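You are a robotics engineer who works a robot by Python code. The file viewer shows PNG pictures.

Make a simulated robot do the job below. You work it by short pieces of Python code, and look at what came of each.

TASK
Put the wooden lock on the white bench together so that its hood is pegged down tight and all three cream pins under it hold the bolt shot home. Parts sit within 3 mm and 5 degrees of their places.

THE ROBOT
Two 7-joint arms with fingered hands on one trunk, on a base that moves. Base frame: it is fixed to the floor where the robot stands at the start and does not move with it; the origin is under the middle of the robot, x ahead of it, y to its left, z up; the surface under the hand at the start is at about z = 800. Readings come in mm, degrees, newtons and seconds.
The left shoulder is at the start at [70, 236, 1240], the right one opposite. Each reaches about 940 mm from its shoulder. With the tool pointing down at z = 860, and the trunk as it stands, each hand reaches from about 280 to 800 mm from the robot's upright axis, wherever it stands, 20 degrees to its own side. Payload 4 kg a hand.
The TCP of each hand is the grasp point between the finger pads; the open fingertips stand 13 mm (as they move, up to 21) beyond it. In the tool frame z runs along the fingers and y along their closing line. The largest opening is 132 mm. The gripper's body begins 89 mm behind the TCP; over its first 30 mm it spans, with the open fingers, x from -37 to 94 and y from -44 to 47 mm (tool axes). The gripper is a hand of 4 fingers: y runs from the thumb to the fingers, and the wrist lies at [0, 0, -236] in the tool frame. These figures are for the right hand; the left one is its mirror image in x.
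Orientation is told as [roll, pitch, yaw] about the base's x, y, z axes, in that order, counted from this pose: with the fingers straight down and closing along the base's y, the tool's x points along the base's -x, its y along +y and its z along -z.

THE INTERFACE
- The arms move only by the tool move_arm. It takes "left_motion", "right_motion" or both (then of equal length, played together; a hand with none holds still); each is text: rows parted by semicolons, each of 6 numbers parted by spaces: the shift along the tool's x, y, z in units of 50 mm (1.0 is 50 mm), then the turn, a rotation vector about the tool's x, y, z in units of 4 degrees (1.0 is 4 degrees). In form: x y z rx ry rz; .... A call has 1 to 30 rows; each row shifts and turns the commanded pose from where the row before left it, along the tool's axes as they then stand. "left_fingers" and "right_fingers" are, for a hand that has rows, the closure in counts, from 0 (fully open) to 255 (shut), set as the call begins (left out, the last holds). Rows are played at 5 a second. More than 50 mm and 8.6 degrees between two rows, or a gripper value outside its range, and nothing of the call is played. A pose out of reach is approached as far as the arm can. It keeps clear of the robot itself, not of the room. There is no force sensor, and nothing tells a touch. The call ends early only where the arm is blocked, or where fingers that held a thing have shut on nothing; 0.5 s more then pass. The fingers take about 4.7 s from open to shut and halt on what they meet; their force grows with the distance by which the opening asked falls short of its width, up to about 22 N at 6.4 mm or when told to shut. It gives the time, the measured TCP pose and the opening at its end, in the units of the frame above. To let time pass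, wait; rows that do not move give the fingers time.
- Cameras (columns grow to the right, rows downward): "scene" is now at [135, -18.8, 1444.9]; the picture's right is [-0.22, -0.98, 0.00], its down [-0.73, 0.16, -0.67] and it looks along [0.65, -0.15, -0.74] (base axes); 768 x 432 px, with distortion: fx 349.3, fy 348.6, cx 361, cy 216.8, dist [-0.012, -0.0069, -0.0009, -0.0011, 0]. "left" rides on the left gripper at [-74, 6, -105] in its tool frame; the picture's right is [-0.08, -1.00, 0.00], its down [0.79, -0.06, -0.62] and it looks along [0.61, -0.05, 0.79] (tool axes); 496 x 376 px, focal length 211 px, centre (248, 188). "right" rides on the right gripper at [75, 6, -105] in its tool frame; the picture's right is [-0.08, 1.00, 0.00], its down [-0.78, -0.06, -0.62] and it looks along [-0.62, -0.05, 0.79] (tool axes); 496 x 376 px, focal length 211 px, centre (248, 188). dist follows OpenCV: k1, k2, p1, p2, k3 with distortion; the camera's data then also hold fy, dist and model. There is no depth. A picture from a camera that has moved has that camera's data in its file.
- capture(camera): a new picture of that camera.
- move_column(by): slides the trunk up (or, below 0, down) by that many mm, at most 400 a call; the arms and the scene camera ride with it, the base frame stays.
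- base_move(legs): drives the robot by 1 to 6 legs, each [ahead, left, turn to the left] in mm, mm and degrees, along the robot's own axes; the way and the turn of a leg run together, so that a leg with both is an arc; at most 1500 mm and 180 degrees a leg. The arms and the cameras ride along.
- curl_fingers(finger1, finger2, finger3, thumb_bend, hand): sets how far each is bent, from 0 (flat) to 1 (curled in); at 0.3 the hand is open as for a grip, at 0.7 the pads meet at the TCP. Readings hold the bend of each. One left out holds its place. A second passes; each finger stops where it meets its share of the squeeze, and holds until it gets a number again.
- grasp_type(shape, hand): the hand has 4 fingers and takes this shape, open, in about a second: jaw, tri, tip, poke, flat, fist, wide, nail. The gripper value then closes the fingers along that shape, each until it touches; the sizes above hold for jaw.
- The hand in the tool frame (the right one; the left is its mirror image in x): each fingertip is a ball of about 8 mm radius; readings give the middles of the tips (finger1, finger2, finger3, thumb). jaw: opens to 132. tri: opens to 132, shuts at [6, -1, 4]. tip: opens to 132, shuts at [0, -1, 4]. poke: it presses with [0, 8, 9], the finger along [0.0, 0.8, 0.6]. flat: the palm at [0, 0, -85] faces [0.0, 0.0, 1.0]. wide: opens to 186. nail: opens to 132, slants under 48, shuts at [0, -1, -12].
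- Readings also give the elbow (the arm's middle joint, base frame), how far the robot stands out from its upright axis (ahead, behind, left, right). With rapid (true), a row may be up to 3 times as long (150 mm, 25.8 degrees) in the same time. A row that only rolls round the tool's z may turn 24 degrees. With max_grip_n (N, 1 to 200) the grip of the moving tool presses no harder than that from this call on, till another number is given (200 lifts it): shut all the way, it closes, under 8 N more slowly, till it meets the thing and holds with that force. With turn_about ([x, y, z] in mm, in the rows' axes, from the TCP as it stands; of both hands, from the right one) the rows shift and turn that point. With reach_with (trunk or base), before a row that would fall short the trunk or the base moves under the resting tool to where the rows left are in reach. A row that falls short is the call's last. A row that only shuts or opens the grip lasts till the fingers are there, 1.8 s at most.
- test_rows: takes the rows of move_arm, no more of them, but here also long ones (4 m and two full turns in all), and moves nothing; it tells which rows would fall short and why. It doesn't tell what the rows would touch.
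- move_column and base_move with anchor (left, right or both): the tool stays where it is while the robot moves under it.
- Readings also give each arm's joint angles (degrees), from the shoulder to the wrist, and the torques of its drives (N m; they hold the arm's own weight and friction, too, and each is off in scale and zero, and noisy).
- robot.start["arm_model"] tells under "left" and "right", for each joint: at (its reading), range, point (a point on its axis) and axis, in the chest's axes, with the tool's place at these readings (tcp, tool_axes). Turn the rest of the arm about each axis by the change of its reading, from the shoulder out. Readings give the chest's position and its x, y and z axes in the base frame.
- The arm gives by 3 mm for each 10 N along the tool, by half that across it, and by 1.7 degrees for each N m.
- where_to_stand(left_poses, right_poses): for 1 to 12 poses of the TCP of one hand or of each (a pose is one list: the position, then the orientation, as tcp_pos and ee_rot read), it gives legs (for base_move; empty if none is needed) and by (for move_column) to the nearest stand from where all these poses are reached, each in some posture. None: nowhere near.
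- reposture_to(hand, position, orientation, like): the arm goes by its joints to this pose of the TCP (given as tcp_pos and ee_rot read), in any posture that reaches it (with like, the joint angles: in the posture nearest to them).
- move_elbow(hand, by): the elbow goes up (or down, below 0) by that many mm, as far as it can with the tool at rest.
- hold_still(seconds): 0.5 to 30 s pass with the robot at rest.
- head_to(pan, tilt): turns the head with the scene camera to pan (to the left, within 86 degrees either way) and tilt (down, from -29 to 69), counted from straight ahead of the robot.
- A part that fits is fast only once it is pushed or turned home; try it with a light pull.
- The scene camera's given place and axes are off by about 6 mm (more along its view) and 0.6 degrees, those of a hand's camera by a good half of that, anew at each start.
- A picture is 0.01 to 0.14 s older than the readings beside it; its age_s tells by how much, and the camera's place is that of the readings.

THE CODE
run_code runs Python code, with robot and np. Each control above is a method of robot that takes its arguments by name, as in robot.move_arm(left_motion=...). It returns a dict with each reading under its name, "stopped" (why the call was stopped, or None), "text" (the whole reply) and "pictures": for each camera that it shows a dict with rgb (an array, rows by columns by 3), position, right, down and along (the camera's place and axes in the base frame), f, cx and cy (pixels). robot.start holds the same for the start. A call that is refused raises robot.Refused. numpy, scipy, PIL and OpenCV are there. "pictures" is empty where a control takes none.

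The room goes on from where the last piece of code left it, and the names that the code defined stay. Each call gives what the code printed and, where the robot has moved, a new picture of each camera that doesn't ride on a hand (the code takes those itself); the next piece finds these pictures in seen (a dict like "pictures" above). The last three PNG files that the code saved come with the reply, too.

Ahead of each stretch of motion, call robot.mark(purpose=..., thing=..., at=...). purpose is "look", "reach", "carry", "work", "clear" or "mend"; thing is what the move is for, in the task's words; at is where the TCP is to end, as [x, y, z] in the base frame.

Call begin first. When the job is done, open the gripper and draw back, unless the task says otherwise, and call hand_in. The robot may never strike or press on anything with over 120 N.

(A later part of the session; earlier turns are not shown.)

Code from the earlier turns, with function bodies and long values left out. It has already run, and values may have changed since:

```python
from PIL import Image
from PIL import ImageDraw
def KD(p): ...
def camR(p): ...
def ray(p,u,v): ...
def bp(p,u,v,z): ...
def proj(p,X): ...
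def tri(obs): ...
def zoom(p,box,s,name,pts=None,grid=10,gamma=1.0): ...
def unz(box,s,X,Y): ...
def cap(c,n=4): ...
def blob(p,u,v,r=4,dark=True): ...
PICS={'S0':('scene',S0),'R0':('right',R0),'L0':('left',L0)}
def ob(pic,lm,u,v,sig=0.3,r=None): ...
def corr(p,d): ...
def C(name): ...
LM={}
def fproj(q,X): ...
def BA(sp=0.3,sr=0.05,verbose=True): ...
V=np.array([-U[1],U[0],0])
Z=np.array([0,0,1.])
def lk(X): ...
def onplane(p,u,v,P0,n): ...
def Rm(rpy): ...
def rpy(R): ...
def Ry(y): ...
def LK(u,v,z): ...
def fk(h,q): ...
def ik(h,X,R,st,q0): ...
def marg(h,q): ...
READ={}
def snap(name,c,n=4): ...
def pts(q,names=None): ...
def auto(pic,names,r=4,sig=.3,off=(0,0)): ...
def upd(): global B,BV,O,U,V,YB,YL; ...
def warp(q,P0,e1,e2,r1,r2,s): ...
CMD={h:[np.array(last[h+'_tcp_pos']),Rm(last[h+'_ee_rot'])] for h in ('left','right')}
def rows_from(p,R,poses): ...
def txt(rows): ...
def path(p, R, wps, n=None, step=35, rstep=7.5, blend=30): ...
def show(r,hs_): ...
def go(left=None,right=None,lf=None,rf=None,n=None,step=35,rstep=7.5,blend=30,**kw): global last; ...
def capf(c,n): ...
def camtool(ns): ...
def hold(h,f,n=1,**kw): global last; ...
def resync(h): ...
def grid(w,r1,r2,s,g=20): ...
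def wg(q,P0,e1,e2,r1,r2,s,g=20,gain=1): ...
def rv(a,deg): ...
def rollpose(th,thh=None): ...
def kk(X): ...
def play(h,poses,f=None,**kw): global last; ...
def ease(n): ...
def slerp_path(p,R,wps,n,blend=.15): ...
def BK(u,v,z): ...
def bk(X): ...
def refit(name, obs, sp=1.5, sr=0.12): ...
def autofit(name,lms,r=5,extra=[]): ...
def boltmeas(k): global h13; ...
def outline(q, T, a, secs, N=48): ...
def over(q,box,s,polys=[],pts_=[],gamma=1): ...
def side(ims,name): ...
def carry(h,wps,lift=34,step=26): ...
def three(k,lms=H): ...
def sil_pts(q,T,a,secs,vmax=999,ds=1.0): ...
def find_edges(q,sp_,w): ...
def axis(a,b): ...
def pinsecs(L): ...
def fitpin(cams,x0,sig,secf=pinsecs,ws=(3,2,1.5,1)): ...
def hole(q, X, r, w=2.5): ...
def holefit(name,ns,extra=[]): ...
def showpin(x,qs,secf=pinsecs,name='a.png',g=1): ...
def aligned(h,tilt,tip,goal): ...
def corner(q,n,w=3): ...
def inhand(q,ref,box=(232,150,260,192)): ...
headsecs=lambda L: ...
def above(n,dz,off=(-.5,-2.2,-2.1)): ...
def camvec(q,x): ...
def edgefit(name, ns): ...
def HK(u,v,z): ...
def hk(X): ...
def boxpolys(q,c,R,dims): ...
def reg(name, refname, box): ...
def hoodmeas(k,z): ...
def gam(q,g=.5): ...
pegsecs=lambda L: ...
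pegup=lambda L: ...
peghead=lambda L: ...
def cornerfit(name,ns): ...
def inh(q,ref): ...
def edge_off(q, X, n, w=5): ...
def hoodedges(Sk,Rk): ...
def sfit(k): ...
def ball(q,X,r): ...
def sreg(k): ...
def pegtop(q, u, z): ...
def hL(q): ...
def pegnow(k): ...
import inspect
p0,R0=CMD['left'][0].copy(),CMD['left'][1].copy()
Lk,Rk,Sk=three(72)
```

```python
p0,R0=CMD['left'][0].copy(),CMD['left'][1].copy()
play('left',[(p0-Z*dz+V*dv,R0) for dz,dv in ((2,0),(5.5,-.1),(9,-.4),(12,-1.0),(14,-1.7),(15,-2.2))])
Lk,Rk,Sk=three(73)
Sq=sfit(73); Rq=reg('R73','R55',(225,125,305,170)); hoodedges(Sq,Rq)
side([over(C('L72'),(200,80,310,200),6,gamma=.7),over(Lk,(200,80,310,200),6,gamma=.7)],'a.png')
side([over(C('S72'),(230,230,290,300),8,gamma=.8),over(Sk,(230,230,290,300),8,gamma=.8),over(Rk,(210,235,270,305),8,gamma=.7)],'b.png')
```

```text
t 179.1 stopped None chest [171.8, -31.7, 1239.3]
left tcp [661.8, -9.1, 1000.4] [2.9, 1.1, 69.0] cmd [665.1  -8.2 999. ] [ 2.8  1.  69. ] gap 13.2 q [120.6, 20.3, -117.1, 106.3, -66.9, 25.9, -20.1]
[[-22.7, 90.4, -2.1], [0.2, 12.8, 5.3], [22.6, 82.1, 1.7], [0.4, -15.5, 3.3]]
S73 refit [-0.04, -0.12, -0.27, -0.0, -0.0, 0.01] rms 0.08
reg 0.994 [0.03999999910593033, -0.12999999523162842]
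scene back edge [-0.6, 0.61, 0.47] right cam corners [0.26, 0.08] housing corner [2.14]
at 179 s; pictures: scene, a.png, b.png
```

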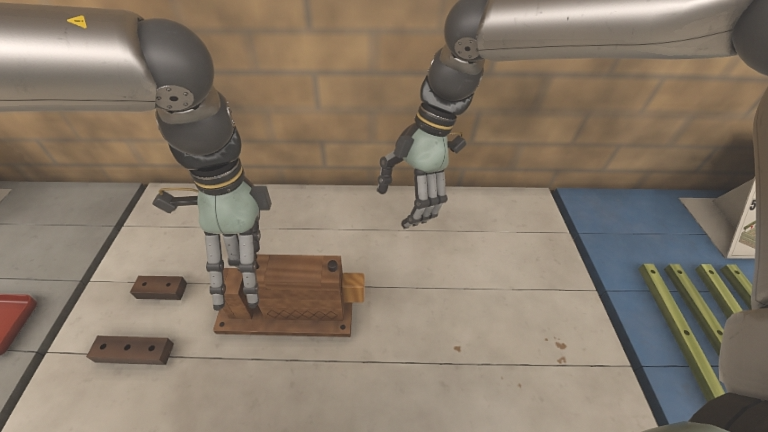

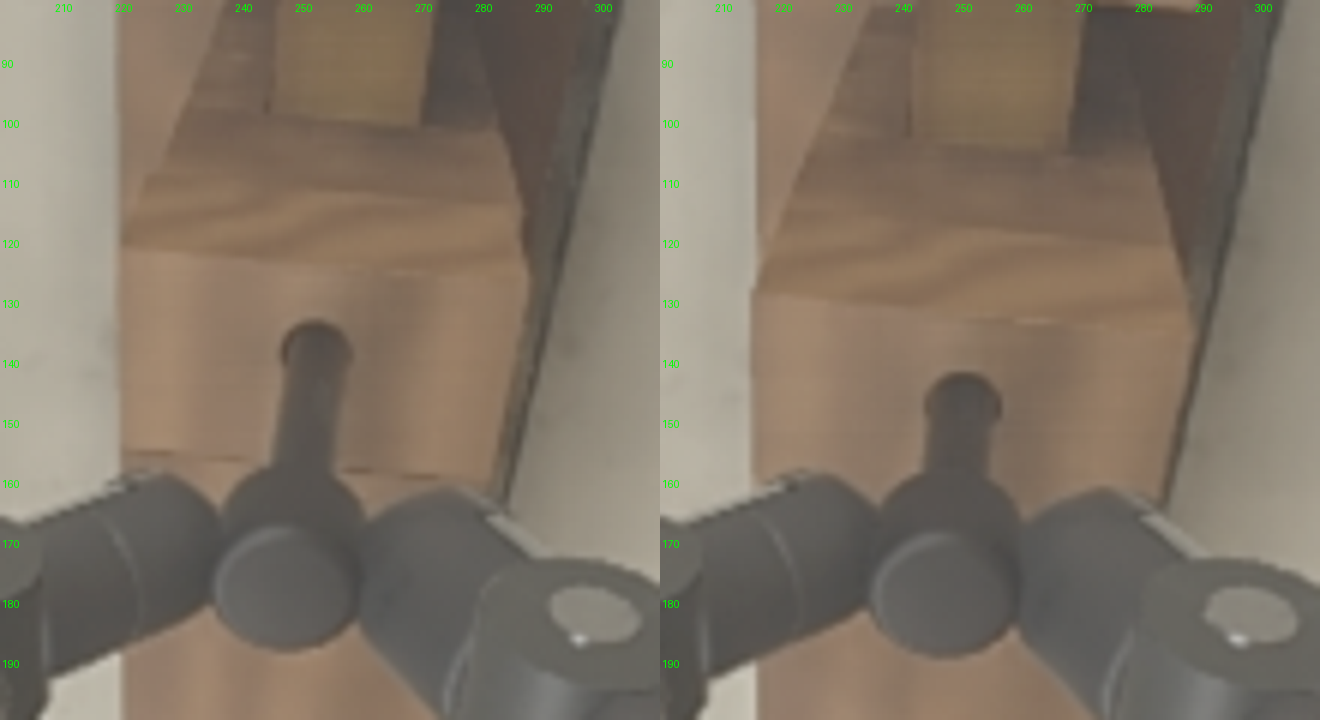

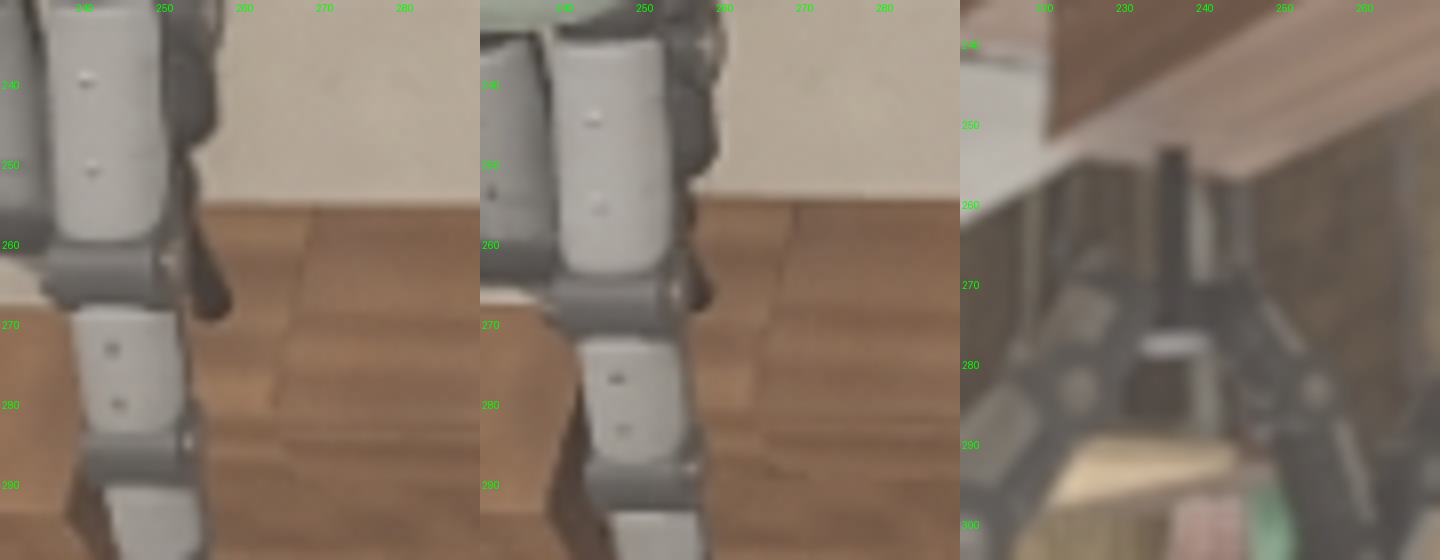

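```python
p0,R0=CMD['left'][0].copy(),CMD['left'][1].copy()
play('left',[(p0-Z*dz,R0) for dz in (1.3,2.6)])
robot.mark(purpose="clear",thing="second peg",at=[float(x) for x in CMD['left'][0]])
hold('left',133,max_grip_n=200)
Lk,Rk,Sk=three(74)
Sq=sreg(74); Rq=reg('R74','R55',(225,125,305,170)); hoodedges(Sq,Rq)
side([over(C('L73'),(200,80,310,200),6,gamma=.7),over(Lk,(200,80,310,200),6,gamma=.7)],'a.png')
side([over(C('S73'),(230,230,290,300),8,gamma=.8),over(Sq,(230,230,290,300),8,outline(Sq,LK(62.85,0,994),-Z,peghead(12)),gamma=.8),over(Rq,(210,235,270,305),8,outline(Rq,LK(62.85,0,994),-Z,peghead(12)),gamma=.7)],'b.png')
```

```text
t 179.7 stopped None chest [172.3, -31.8, 1239.2]
left tcp [662.3, -7.8, 995.7] [2.9, 1.1, 69.0] cmd [665.1  -8.2 996.4] [ 2.8  1.  69. ] gap 13.1 q [120.3, 20.4, -117.2, 106.5, -66.7, 25.5, -20.0]
[[-22.7, 90.4, -2.1], [0.2, 12.8, 5.3], [22.6, 82.1, 1.7], [-0.3, -15.4, 3.1]]
t 181.8 stopped None chest [172.2, -31.8, 1239.3]
left tcp [662.2, -8.2, 995.3] [2.9, 1.1, 69.0] cmd [665.1  -8.2 996.4] [ 2.8  1.  69. ] gap 61.9 q [120.2, 20.3, -117.2, 106.5, -66.7, 25.5, -20.0]
[[-22.4, 95.9, -6.4], [0.3, 39.0, 4.9], [22.9, 100.1, -9.9], [0.0, -41.2, 3.8]]
reg 0.761 [-0.9399999976158142, 0.12999999523162842]
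reg 0.994 [0.03999999910593033, -0.11999999731779099]
scene back edge [-0.72, -0.23, -0.37] right cam corners [0.73, 0.3] housing corner [2.61]
at 182 s; pictures: scene, a.png, b.png
```

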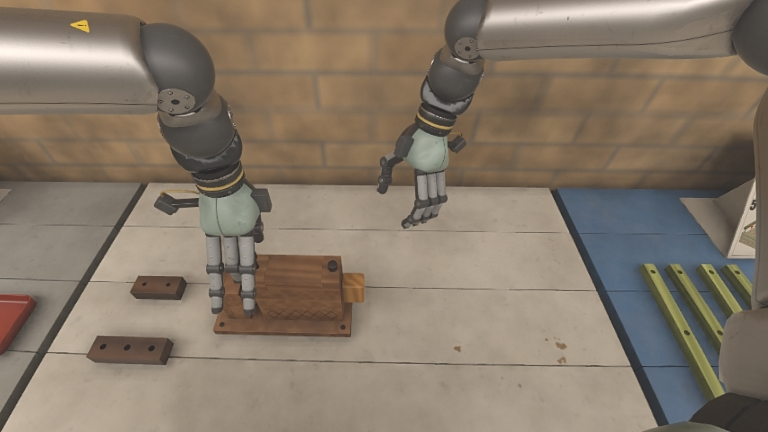

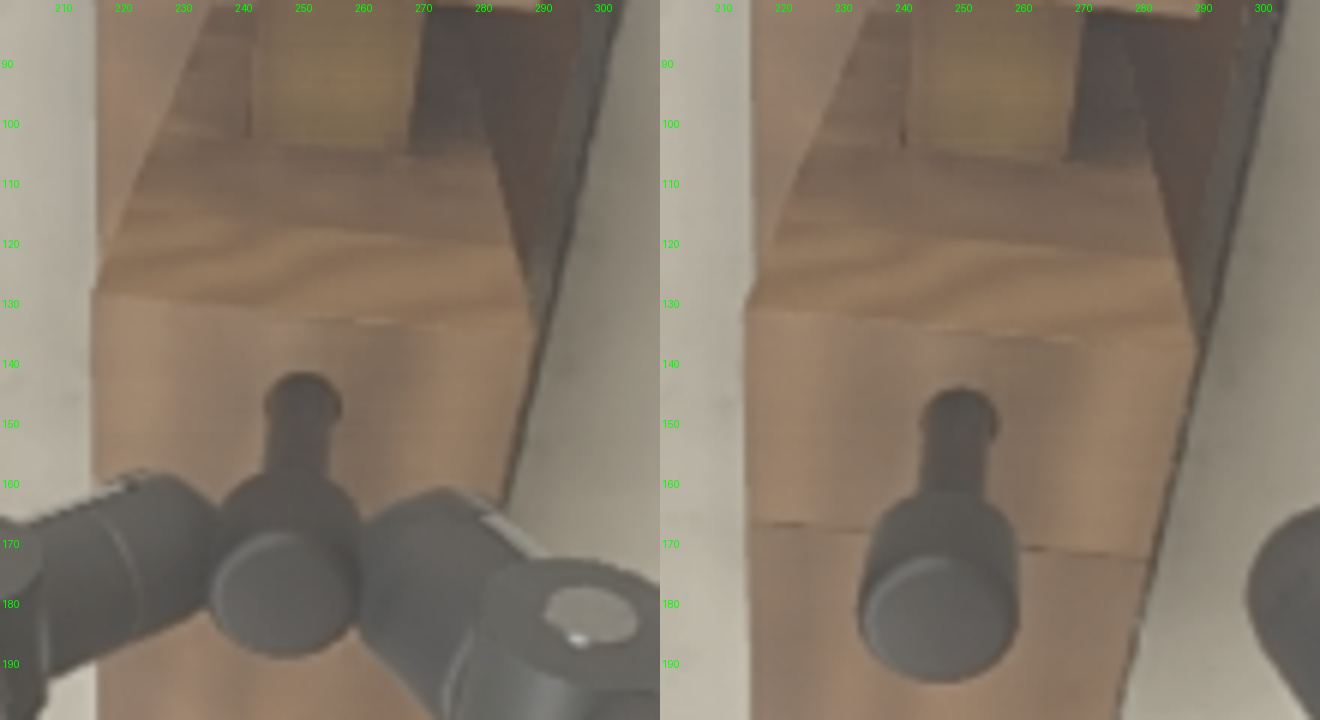

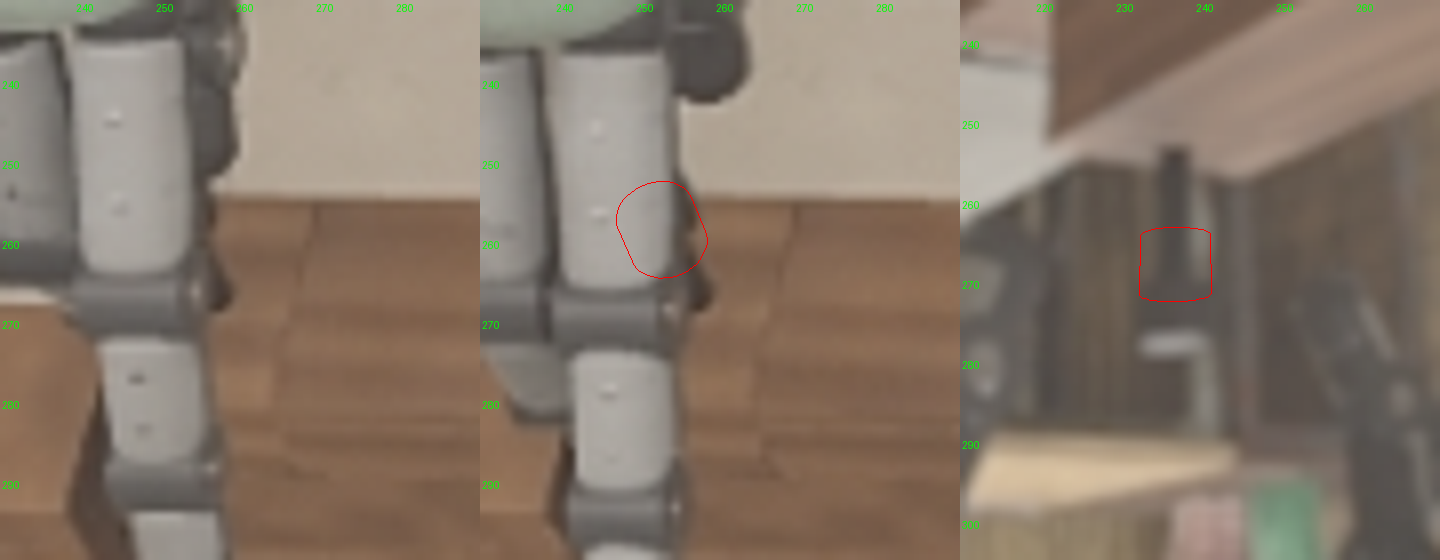

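```python
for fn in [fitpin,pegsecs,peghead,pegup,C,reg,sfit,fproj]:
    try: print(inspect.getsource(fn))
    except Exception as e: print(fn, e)
Rq=reg('R74','R55',(225,125,305,170))
hood=[LK(u,v,962.45) for u,v in((75,26),(75,-26),(-75,-26),(-75,26))]
ims=[]
for k in (70,72,73,74):
    q=reg('R%d'%k,'R55',(225,125,305,170))
    ims.append(over(q,(215,240,255,305),9,[proj(q,np.array(hood))],pts_=[tuple(proj(q,LK(62.85,0,z))[0]) for z in (962.45,994,1000,1010,1020)],gamma=.7))
side(ims,'a.png')
Lq=C('L74')
side([over(Lq,(190,90,310,290),5,[proj(Lq,np.array(hood))]+outline(Lq,LK(62.85,0,994),-Z,peghead(12))+outline(Lq,LK(-62.85,0,978),-Z,peghead(12)),gamma=.7),over(Lq,(190,90,310,290),5,gamma=.7)],'b.png')
```

```text
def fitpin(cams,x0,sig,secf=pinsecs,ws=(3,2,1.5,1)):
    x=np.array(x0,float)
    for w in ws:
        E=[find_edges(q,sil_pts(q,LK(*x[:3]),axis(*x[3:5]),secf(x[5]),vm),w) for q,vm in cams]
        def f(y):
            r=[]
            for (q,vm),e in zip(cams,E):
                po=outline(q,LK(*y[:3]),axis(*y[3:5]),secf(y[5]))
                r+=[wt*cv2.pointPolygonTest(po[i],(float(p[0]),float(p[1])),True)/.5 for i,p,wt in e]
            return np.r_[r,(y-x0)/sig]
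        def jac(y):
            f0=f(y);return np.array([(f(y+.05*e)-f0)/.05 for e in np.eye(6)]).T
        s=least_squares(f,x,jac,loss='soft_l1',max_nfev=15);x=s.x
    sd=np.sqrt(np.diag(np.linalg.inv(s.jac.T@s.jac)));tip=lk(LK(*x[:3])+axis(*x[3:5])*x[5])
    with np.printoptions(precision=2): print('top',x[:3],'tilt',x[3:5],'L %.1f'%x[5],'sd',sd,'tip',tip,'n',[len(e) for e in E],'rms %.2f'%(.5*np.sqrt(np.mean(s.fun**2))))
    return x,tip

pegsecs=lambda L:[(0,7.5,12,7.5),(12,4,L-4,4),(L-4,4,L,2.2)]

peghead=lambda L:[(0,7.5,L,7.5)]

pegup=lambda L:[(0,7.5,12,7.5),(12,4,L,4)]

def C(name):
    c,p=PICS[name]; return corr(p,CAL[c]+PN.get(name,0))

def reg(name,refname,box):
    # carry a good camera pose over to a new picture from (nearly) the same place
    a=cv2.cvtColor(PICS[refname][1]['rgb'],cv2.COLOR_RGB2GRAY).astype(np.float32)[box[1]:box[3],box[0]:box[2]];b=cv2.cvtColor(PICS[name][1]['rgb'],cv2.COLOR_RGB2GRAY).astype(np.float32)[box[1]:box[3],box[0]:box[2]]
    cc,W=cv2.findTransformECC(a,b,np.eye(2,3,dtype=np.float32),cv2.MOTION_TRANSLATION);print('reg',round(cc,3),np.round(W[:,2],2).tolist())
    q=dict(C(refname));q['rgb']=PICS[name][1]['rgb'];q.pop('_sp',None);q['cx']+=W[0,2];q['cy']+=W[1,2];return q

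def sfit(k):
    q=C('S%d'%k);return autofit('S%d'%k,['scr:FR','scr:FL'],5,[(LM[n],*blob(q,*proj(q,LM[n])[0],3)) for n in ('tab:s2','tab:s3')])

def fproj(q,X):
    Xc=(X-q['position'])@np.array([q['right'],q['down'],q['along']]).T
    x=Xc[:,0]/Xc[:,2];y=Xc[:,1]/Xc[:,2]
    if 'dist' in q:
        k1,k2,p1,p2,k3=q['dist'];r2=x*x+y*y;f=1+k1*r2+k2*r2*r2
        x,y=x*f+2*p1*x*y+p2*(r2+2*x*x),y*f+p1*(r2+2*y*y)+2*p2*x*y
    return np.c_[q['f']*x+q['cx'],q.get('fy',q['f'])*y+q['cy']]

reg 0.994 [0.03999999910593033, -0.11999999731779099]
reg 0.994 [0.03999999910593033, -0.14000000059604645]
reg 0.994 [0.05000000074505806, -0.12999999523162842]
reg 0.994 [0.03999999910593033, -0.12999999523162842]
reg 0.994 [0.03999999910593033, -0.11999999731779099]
at 182 s; pictures: a.png, b.png
```

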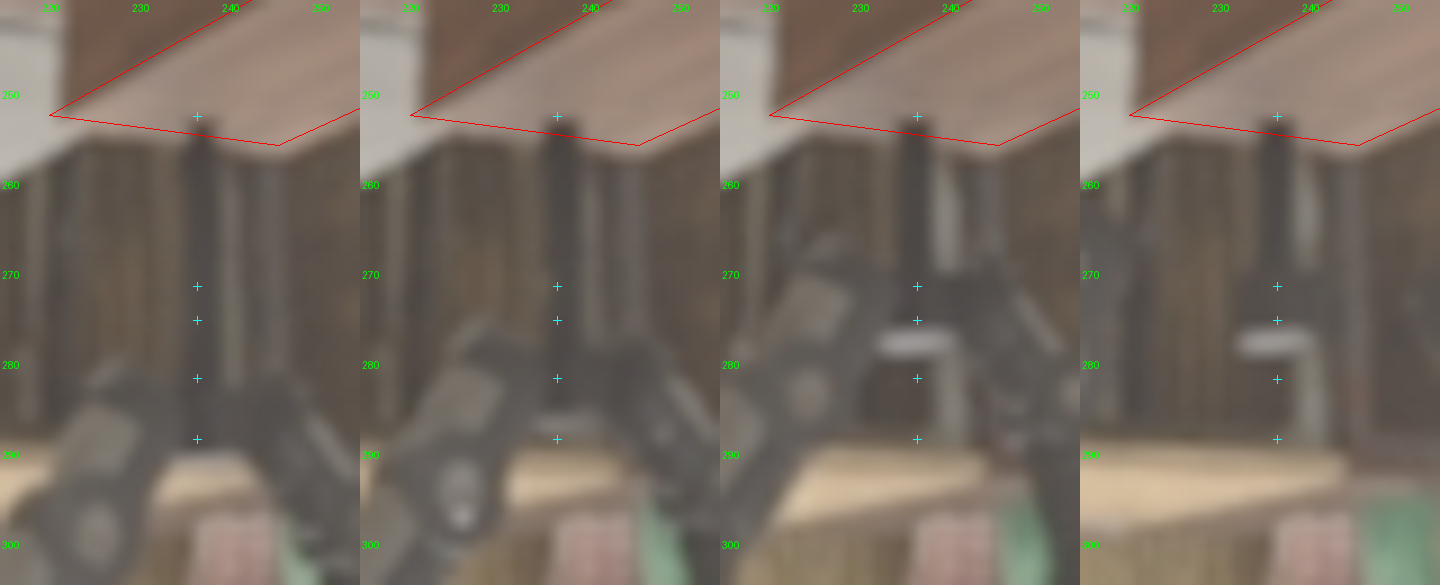

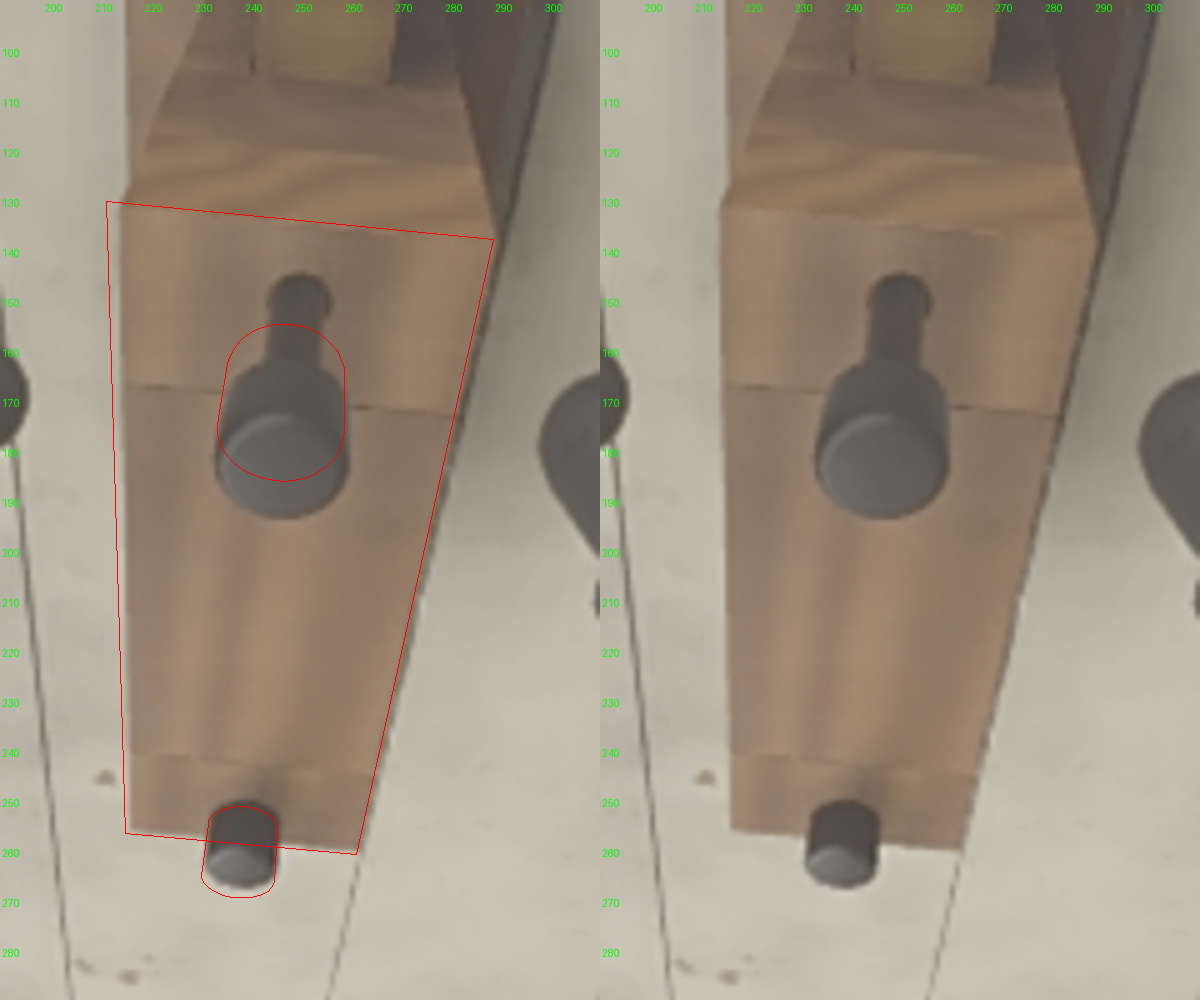

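```python
for k in range(55,75):
    n='L%d'%k
    if n in READ:
        r=READ[n];print(k,r['time_s'],np.round(lk(np.array(r['left_tcp_pos'])),1).tolist(),r['left_ee_rot'],r['left_finger_gap'],[x for x in ('R%d'%k,'S%d'%k) if x in PICS])
import io,contextlib
def rq(k):
    with contextlib.redirect_stdout(io.StringIO()): return reg('R%d'%k,'R55',(225,125,305,170))
ims=[]
for k in range(55,67):
    if 'R%d'%k in PICS:
        q=rq(k)
        im=over(q,(262,215,322,335),4,pts_=[tuple(proj(q,LK(-62.85,0,z))[0]) for z in (962.45,974.45,994,1002,1020)],gamma=.6);ImageDraw.Draw(im).text((200,460),str(k),fill=(255,255,0));ims.append(im)
side(ims[:6],'a.png');side(ims[6:],'b.png')
```

```text
55 146.1 [-64.0, 1.9, 1027.9] [4.0, 1.3, 69.1] 12.7 ['R55', 'S55']
56 147.2 [-61.9, -0.8, 1021.5] [2.4, 1.2, 69.1] 12.7 ['R56', 'S56']
57 147.9 [-61.2, 0.5, 1016.5] [2.5, 1.1, 69.1] 12.7 ['R57', 'S57']
58 150.2 [-61.9, -1.2, 983.7] [2.5, 1.1, 69.1] 9.9 []
59 150.2 [-61.9, -1.2, 983.7] [2.5, 1.1, 69.1] 9.9 ['R59', 'S59']
60 152.3 [-62.0, -1.2, 983.9] [2.5, 1.1, 69.1] 69.6 ['R60', 'S60']
61 153.9 [-59.3, 0.2, 942.4] [0.6, -0.1, 69.1] 62.5 ['R61', 'S61']
62 155.2 [-59.5, 0.1, 942.1] [0.6, -0.1, 69.0] 49.6 ['R62', 'S62']
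63 159.1 [-62.8, 43.7, 1013.6] [0.6, -0.1, 69.0] 63.0 ['R63', 'S63']
64 160.7 [-62.4, 41.6, 1005.0] [-0.4, 0.1, 68.9] 62.9 ['R64', 'S64']
65 161.4 [-62.9, 43.2, 1002.7] [0.1, 0.2, 69.0] 63.4 ['R65', 'S65']
66 163.1 [-63.2, 41.3, 990.1] [0.1, 0.1, 69.1] 62.5 ['R66', 'S66']
67 168.0 [333.5, -40.8, 880.2] [2.9, 0.1, 68.9] 33.5 ['R67', 'S67']
68 169.2 [333.6, -41.0, 862.7] [2.9, 0.1, 68.9] 24.4 []
69 175.5 [62.6, 3.0, 1027.5] [2.9, 1.1, 69.1] 14.0 ['R69', 'S69']
70 176.4 [62.3, 1.1, 1021.9] [3.0, 1.1, 69.1] 13.0 ['R70', 'S70']
71 176.4 [62.3, 1.1, 1021.9] [3.0, 1.1, 69.1] 13.0 ['R71', 'S71']
72 177.5 [61.8, 3.1, 1013.4] [2.9, 1.1, 69.0] 13.0 ['R72', 'S72']
73 179.1 [60.9, -1.1, 1000.4] [2.9, 1.1, 69.0] 13.2 ['R73', 'S73']
74 181.8 [61.9, -1.2, 995.3] [2.9, 1.1, 69.0] 61.9 ['R74', 'S74']
at 182 s; pictures: a.png, b.png
```

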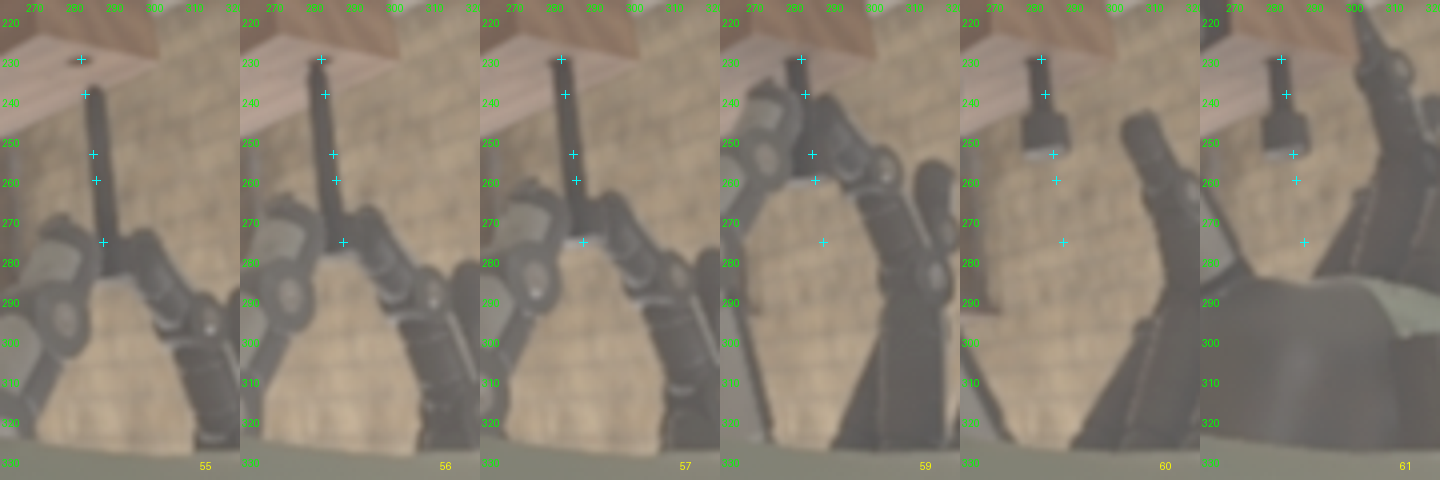

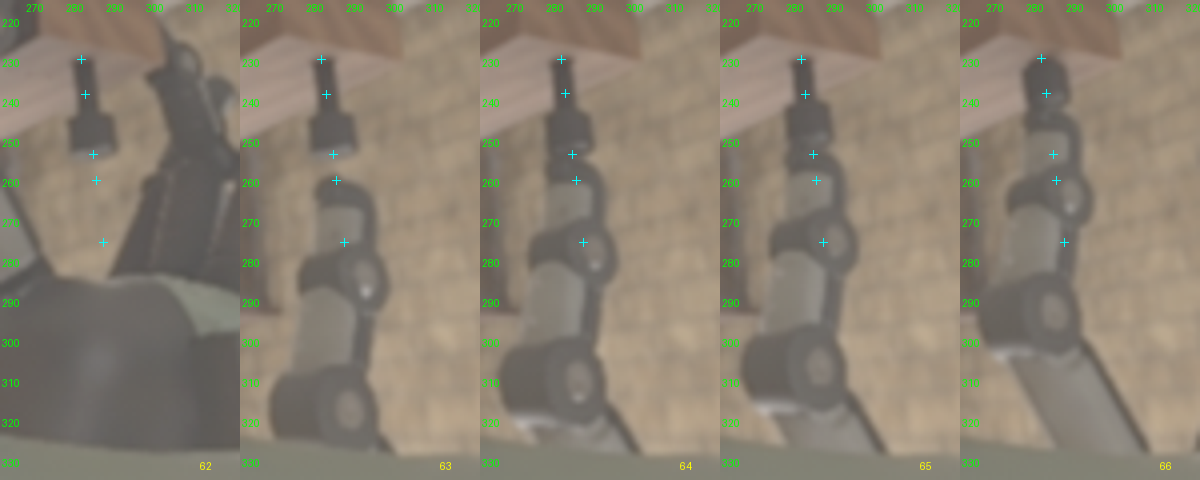

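```python
print([ (k,round(READ[k]['time_s'])) for k in PICS if k in READ and READ[k] and 'time_s' in READ[k]])
print(LM.keys())
Lq=C('L74')
hood=[LK(u,v,962.45) for u,v in((75,26),(75,-26),(-75,-26),(-75,26))]
side([over(Lq,(200,90,300,200),7,[proj(Lq,np.array([LK(75,26,z),LK(75,-26,z)])) for z in (935.3,944,962.45)],gamma=.7),over(Lq,(200,90,300,200),7,gamma=.7)],'a.png')
q=rq(74)
side([over(q,(210,170,310,260),7,[proj(q,np.array([LK(u,v,z) for u,v in((75,26),(-75,26),(-75,-26),(-75,26))])) for z in (935.3,962.45)],gamma=.6),over(q,(210,170,310,260),7,gamma=.6)],'b.png')
```

```text
[('S1', 2), ('R1', 2), ('L1', 2), ('R2', 8), ('R3', 10), ('R4', 13), ('S4', 13), ('R5', 15), ('S5', 15), ('L5', 15), ('R6', 19), ('R7', 22), ('R8', 27), ('S8', 27), ('R9', 32), ('S9', 32), ('R10', 36), ('R11', 38), ('R12', 39), ('S12', 39), ('R13', 44), ('S13', 44), ('L13', 44), ('R14', 45), ('S14', 45), ('L14', 45), ('R15', 46), ('R16', 50), ('S16', 50), ('R17', 56), ('S17', 56), ('R18', 59), ('S18', 59), ('R19', 60), ('S19', 60), ('L19', 60), ('L20', 65), ('R20', 65), ('S20', 65), ('L21', 66), ('L22', 68), ('L23', 72), ('R23', 72), ('S23', 72), ('L24', 74), ('R24', 74), ('S24', 74), ('L25', 76), ('L26', 77), ('R26', 77), ('S26', 77), ('L27', 80), ('R27', 80), ('S27', 80), ('L28', 84), ('S28', 84), ('L29', 85), ('L30', 86), ('L31', 92), ('R31', 92), ('S31', 92), ('L32', 93), ('R32', 93), ('S32', 93), ('L33', 94), ('L34', 96), ('L35', 97), ('R35', 97), ('S35', 97), ('L36', 102), ('S36', 102), ('L37', 104), ('L38', 110), ('R38', 110), ('S38', 110), ('L39', 112), ('R39', 112), ('S39', 112), ('L40', 113), ('L41', 115), ('L42', 116), ('R42', 116), ('S42', 116), ('L43', 120), ('R43', 120), ('S43', 120), ('R44', 122), ('R45', 124), ('L46', 129), ('R46', 129), ('S46', 129), ('L47', 131), ('R47',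 131), ('S47', 131), ('L48', 132), ('R48', 132), ('S48', 132), ('L49', 132), ('R49', 132), ('S49', 132), ('L50', 132), ('R50', 132), ('S50', 132), ('L51', 134), ('R51', 134), ('S51', 134), ('L52', 138), ('R52', 138), ('S52', 138), ('L53', 139), ('L54', 140), ('L55', 146), ('R55', 146), ('S55', 146), ('L56', 147), ('R56', 147), ('S56', 147), ('L57', 148), ('R57', 148), ('S57', 148), ('L58', 150), ('L59', 150), ('R59', 150), ('S59', 150), ('L60', 152), ('R60', 152), ('S60', 152), ('L61', 154), ('R61', 154), ('S61', 154), ('L62', 155), ('R62', 155), ('S62', 155), ('L63', 159), ('R63', 159), ('S63', 159), ('L64', 161), ('R64', 161), ('S64', 161), ('L65', 161), ('R65', 161), ('S65', 161), ('L66', 163), ('R66', 163), ('S66', 163), ('L67', 168), ('R67', 168), ('S67', 168), ('L68', 169), ('L69', 176), ('R69', 176), ('S69', 176), ('L70', 176), ('R70', 176), ('S70', 176), ('L71', 176), ('R71', 176), ('S71', 176), ('L72', 178), ('R72', 178), ('S72', 178), ('L73', 179), ('R73', 179), ('S73', 179), ('L74', 182), ('R74', 182), ('S74', 182)]
dict_keys(['bolt:0', 'bolt:1', 'bolt:2', 'hood:1', 'hood:2', 'rack:pg1', 'scr:BR', 'scr:FL', 'scr:FR', 'tab:bc', 'tab:e1', 'tab:e2', 'tab:rk1', 'tab:rk2', 'tab:s1', 'tab:s2', 'tab:s3', 'tab:s4', 'top:BR', 'top:h0', 'top:h1', 'top:h2', 'top:h3', 'top:h4', 'g:1', 'g:2', 'pA:t', 'pB:t', 'pC:t', 'bolt:b0', 'bolt:b1', 'bolt:b2', 'top:FR', 'rack:a', 'rack:b', 'rack:c', 'kp', 'cFL', 'cBL', 'hR', 'hL', 'kFR', 'kBR', 'kFL', 'kBL', 'kFRl', 'kBRl'])
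at 182 s; pictures: a.png, b.png
```

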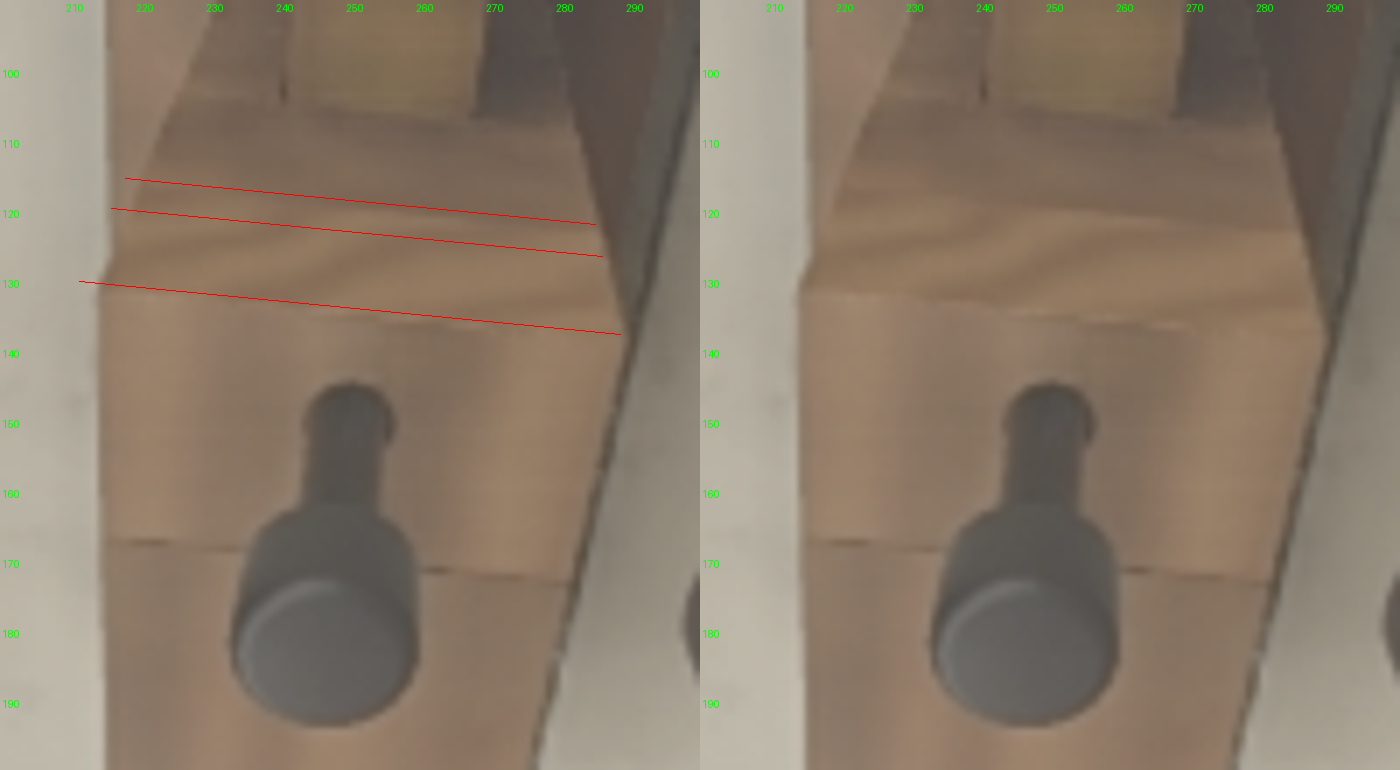

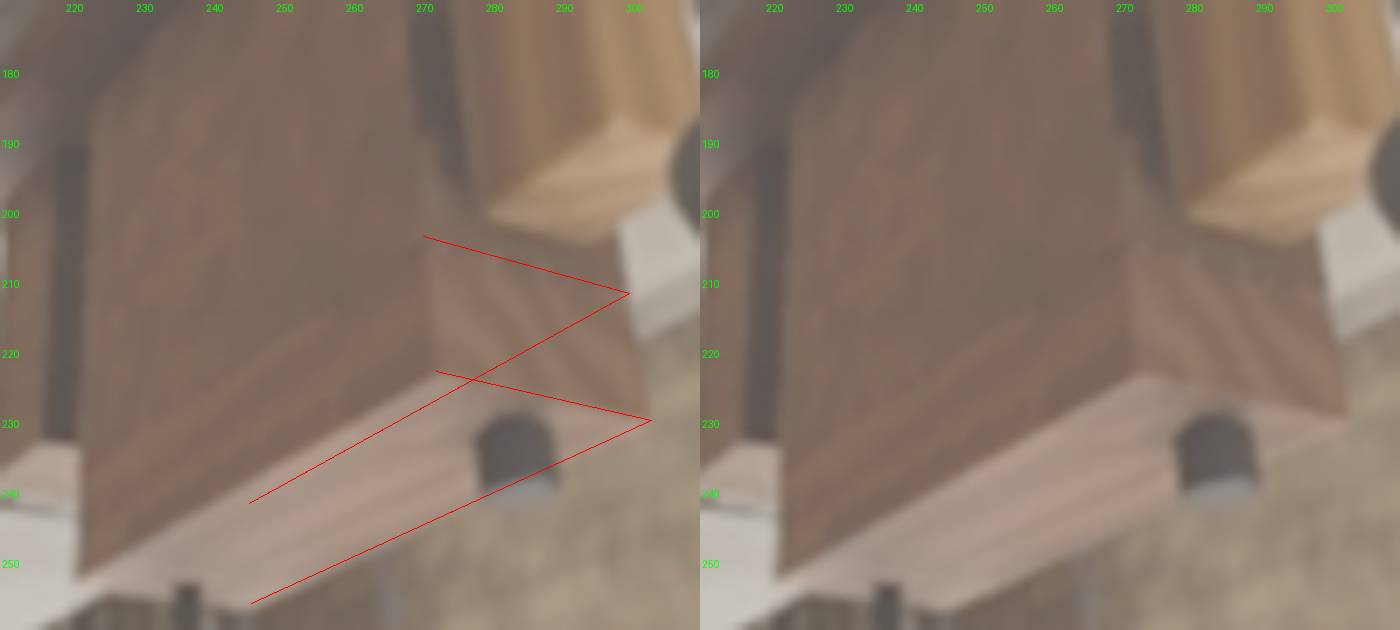

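```python
q=rq(69);q5=rq(55)
side([over(q,(215,240,255,305),12,pts_=[tuple(proj(q,LK(62.85,0,z))[0]+[4,1.3]) for z in (962.45,970,1020,1030)],gamma=.6),over(q5,(265,222,305,290),12,pts_=[tuple(proj(q5,LK(-62.85,0,z))[0]+[-4,0]) for z in (962.45,970,1020,1030)],gamma=.6)],'a.png')
side([over(C('L%d'%k),(228,112,272,195),8,gamma=.6) for k in (55,56,69,70)],'b.png')
side([over(C('L%d'%k),(215,120,285,240),5,gamma=.6) for k in (57,59,60,74)],'c.png')
```

```text
at 182 s; pictures: a.png, b.png, c.png
```

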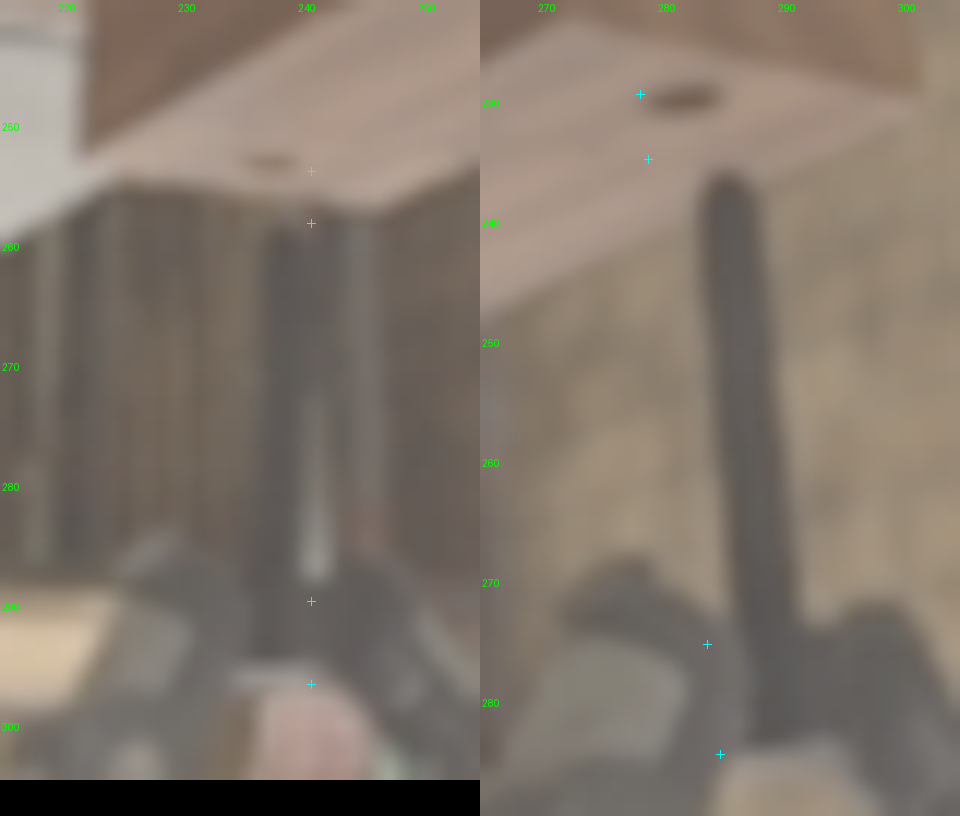

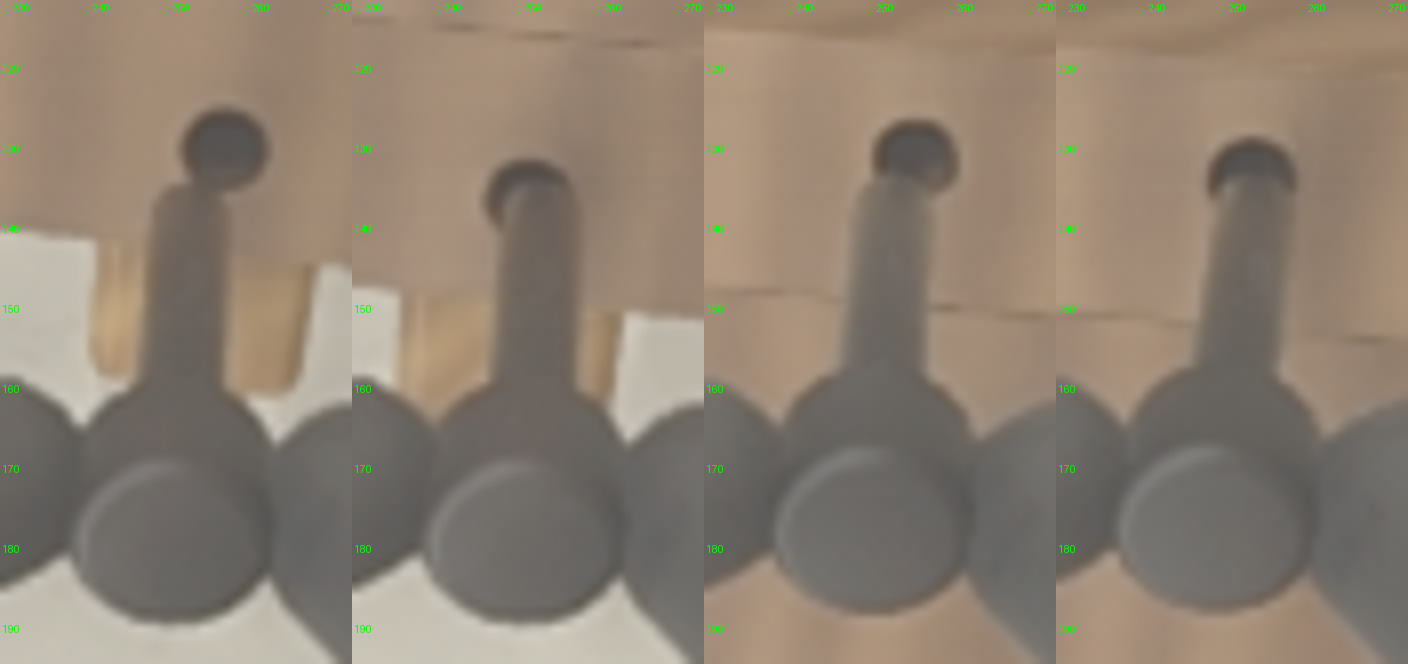

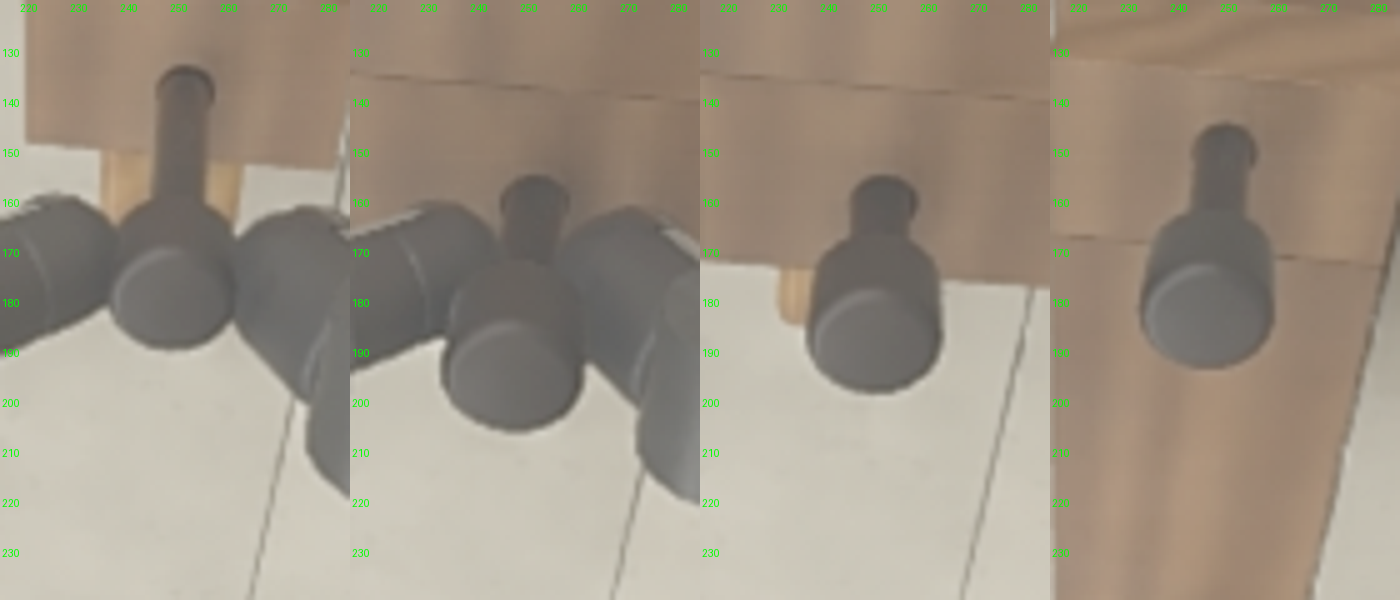

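```python
p0,R0=CMD['left'][0].copy(),CMD['left'][1].copy()
robot.mark(purpose="mend",thing="second peg",at=[float(x) for x in p0-6.8*V])
play('left',[(p0-V*d,R0) for d in (.4,.9,1.5,2.1,2.7,3.3,3.9,4.4,4.9,5.4,5.9,6.4,6.8)],f=206)
Lk,Rk,Sk=three(75)
Rq=rq(75)
side([over(C('L74'),(200,90,310,210),6,gamma=.7),over(Lk,(200,90,310,210),6,gamma=.7)],'a.png')
side([over(Sk,(230,230,290,300),8,gamma=.8),over(Rq,(210,235,270,305),8,outline(Rq,LK(62.85,0,996),-Z,peghead(12)),gamma=.7)],'b.png')
```

```text
t 185.6 stopped None chest [172.2, -31.8, 1239.3]
left tcp [668.8, -8.6, 995.3] [2.9, 1.1, 69.0] cmd [671.5 -10.6 996.4] [ 2.8  1.  69. ] gap 25.2 q [120.0, 19.7, -117.4, 105.0, -66.8, 25.8, -20.8]
[[-22.6, 101.5, -9.1], [0.6, 21.0, 5.1], [22.9, 101.0, -10.2], [-0.3, -23.3, 3.4]]
at 186 s; pictures: scene, a.png, b.png
```

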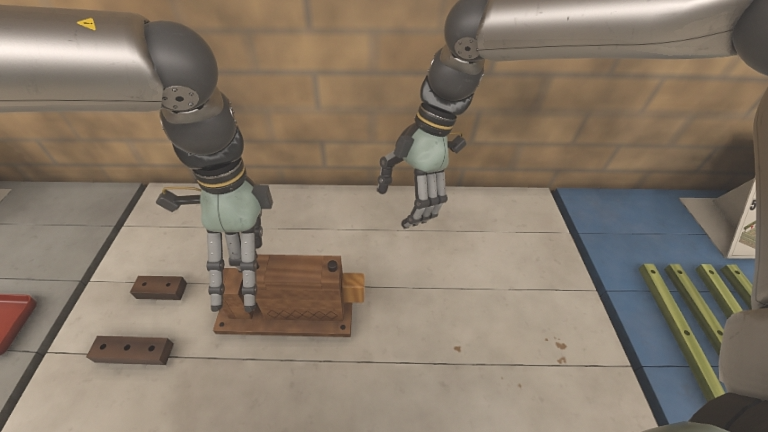

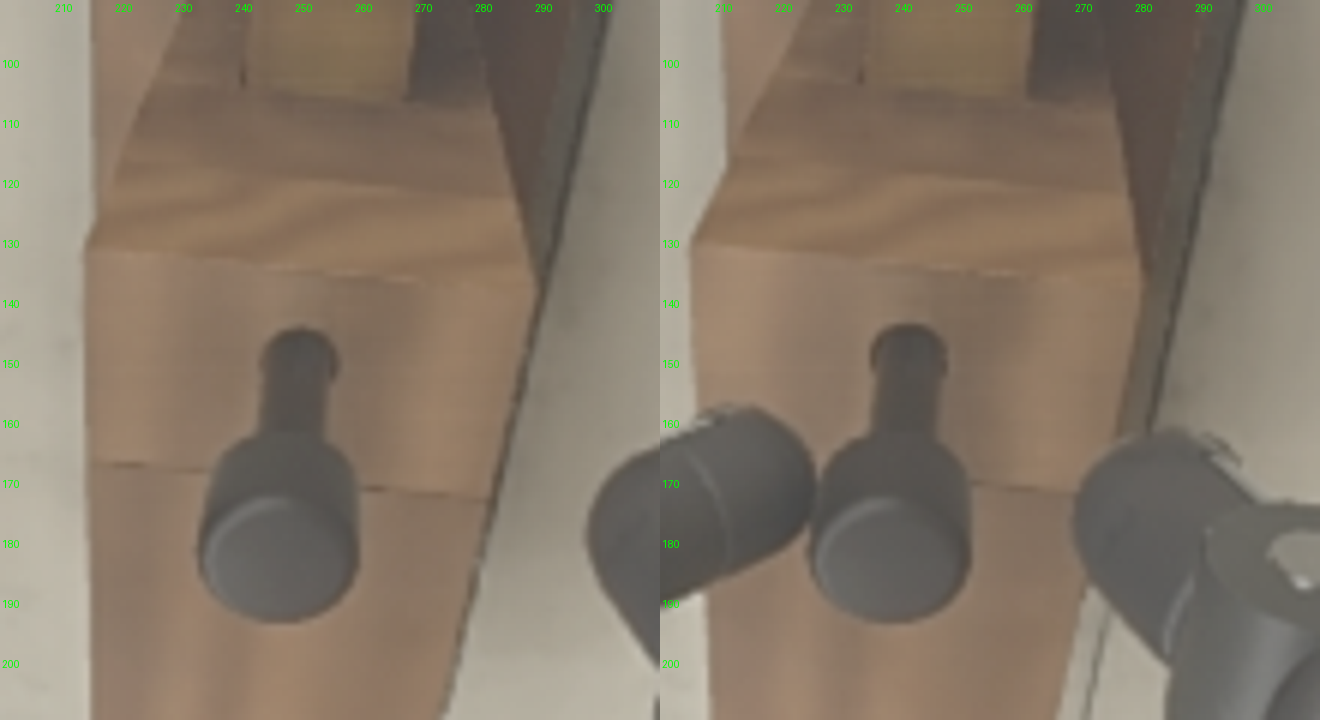

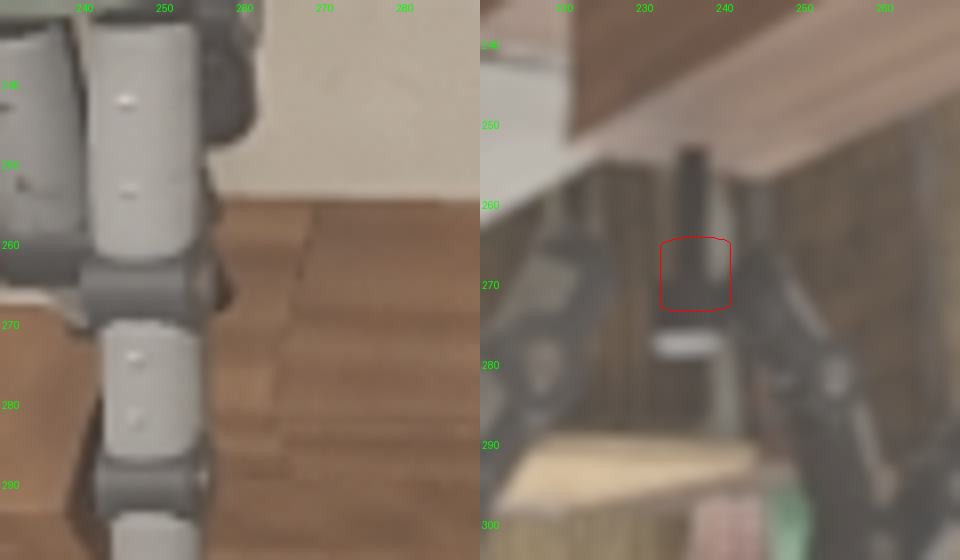

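```python
side([Image.fromarray(C(n)['rgb']) for n in ('R44','R45','R47')],'a.png')
side([Image.fromarray(C(n)['rgb']) for n in ('L42','L46','L48')],'b.png')
side([Image.fromarray(C(n)['rgb']) for n in ('L60','L66','R51')],'c.png')
```

```text
at 186 s; pictures: a.png, b.png, c.png
```

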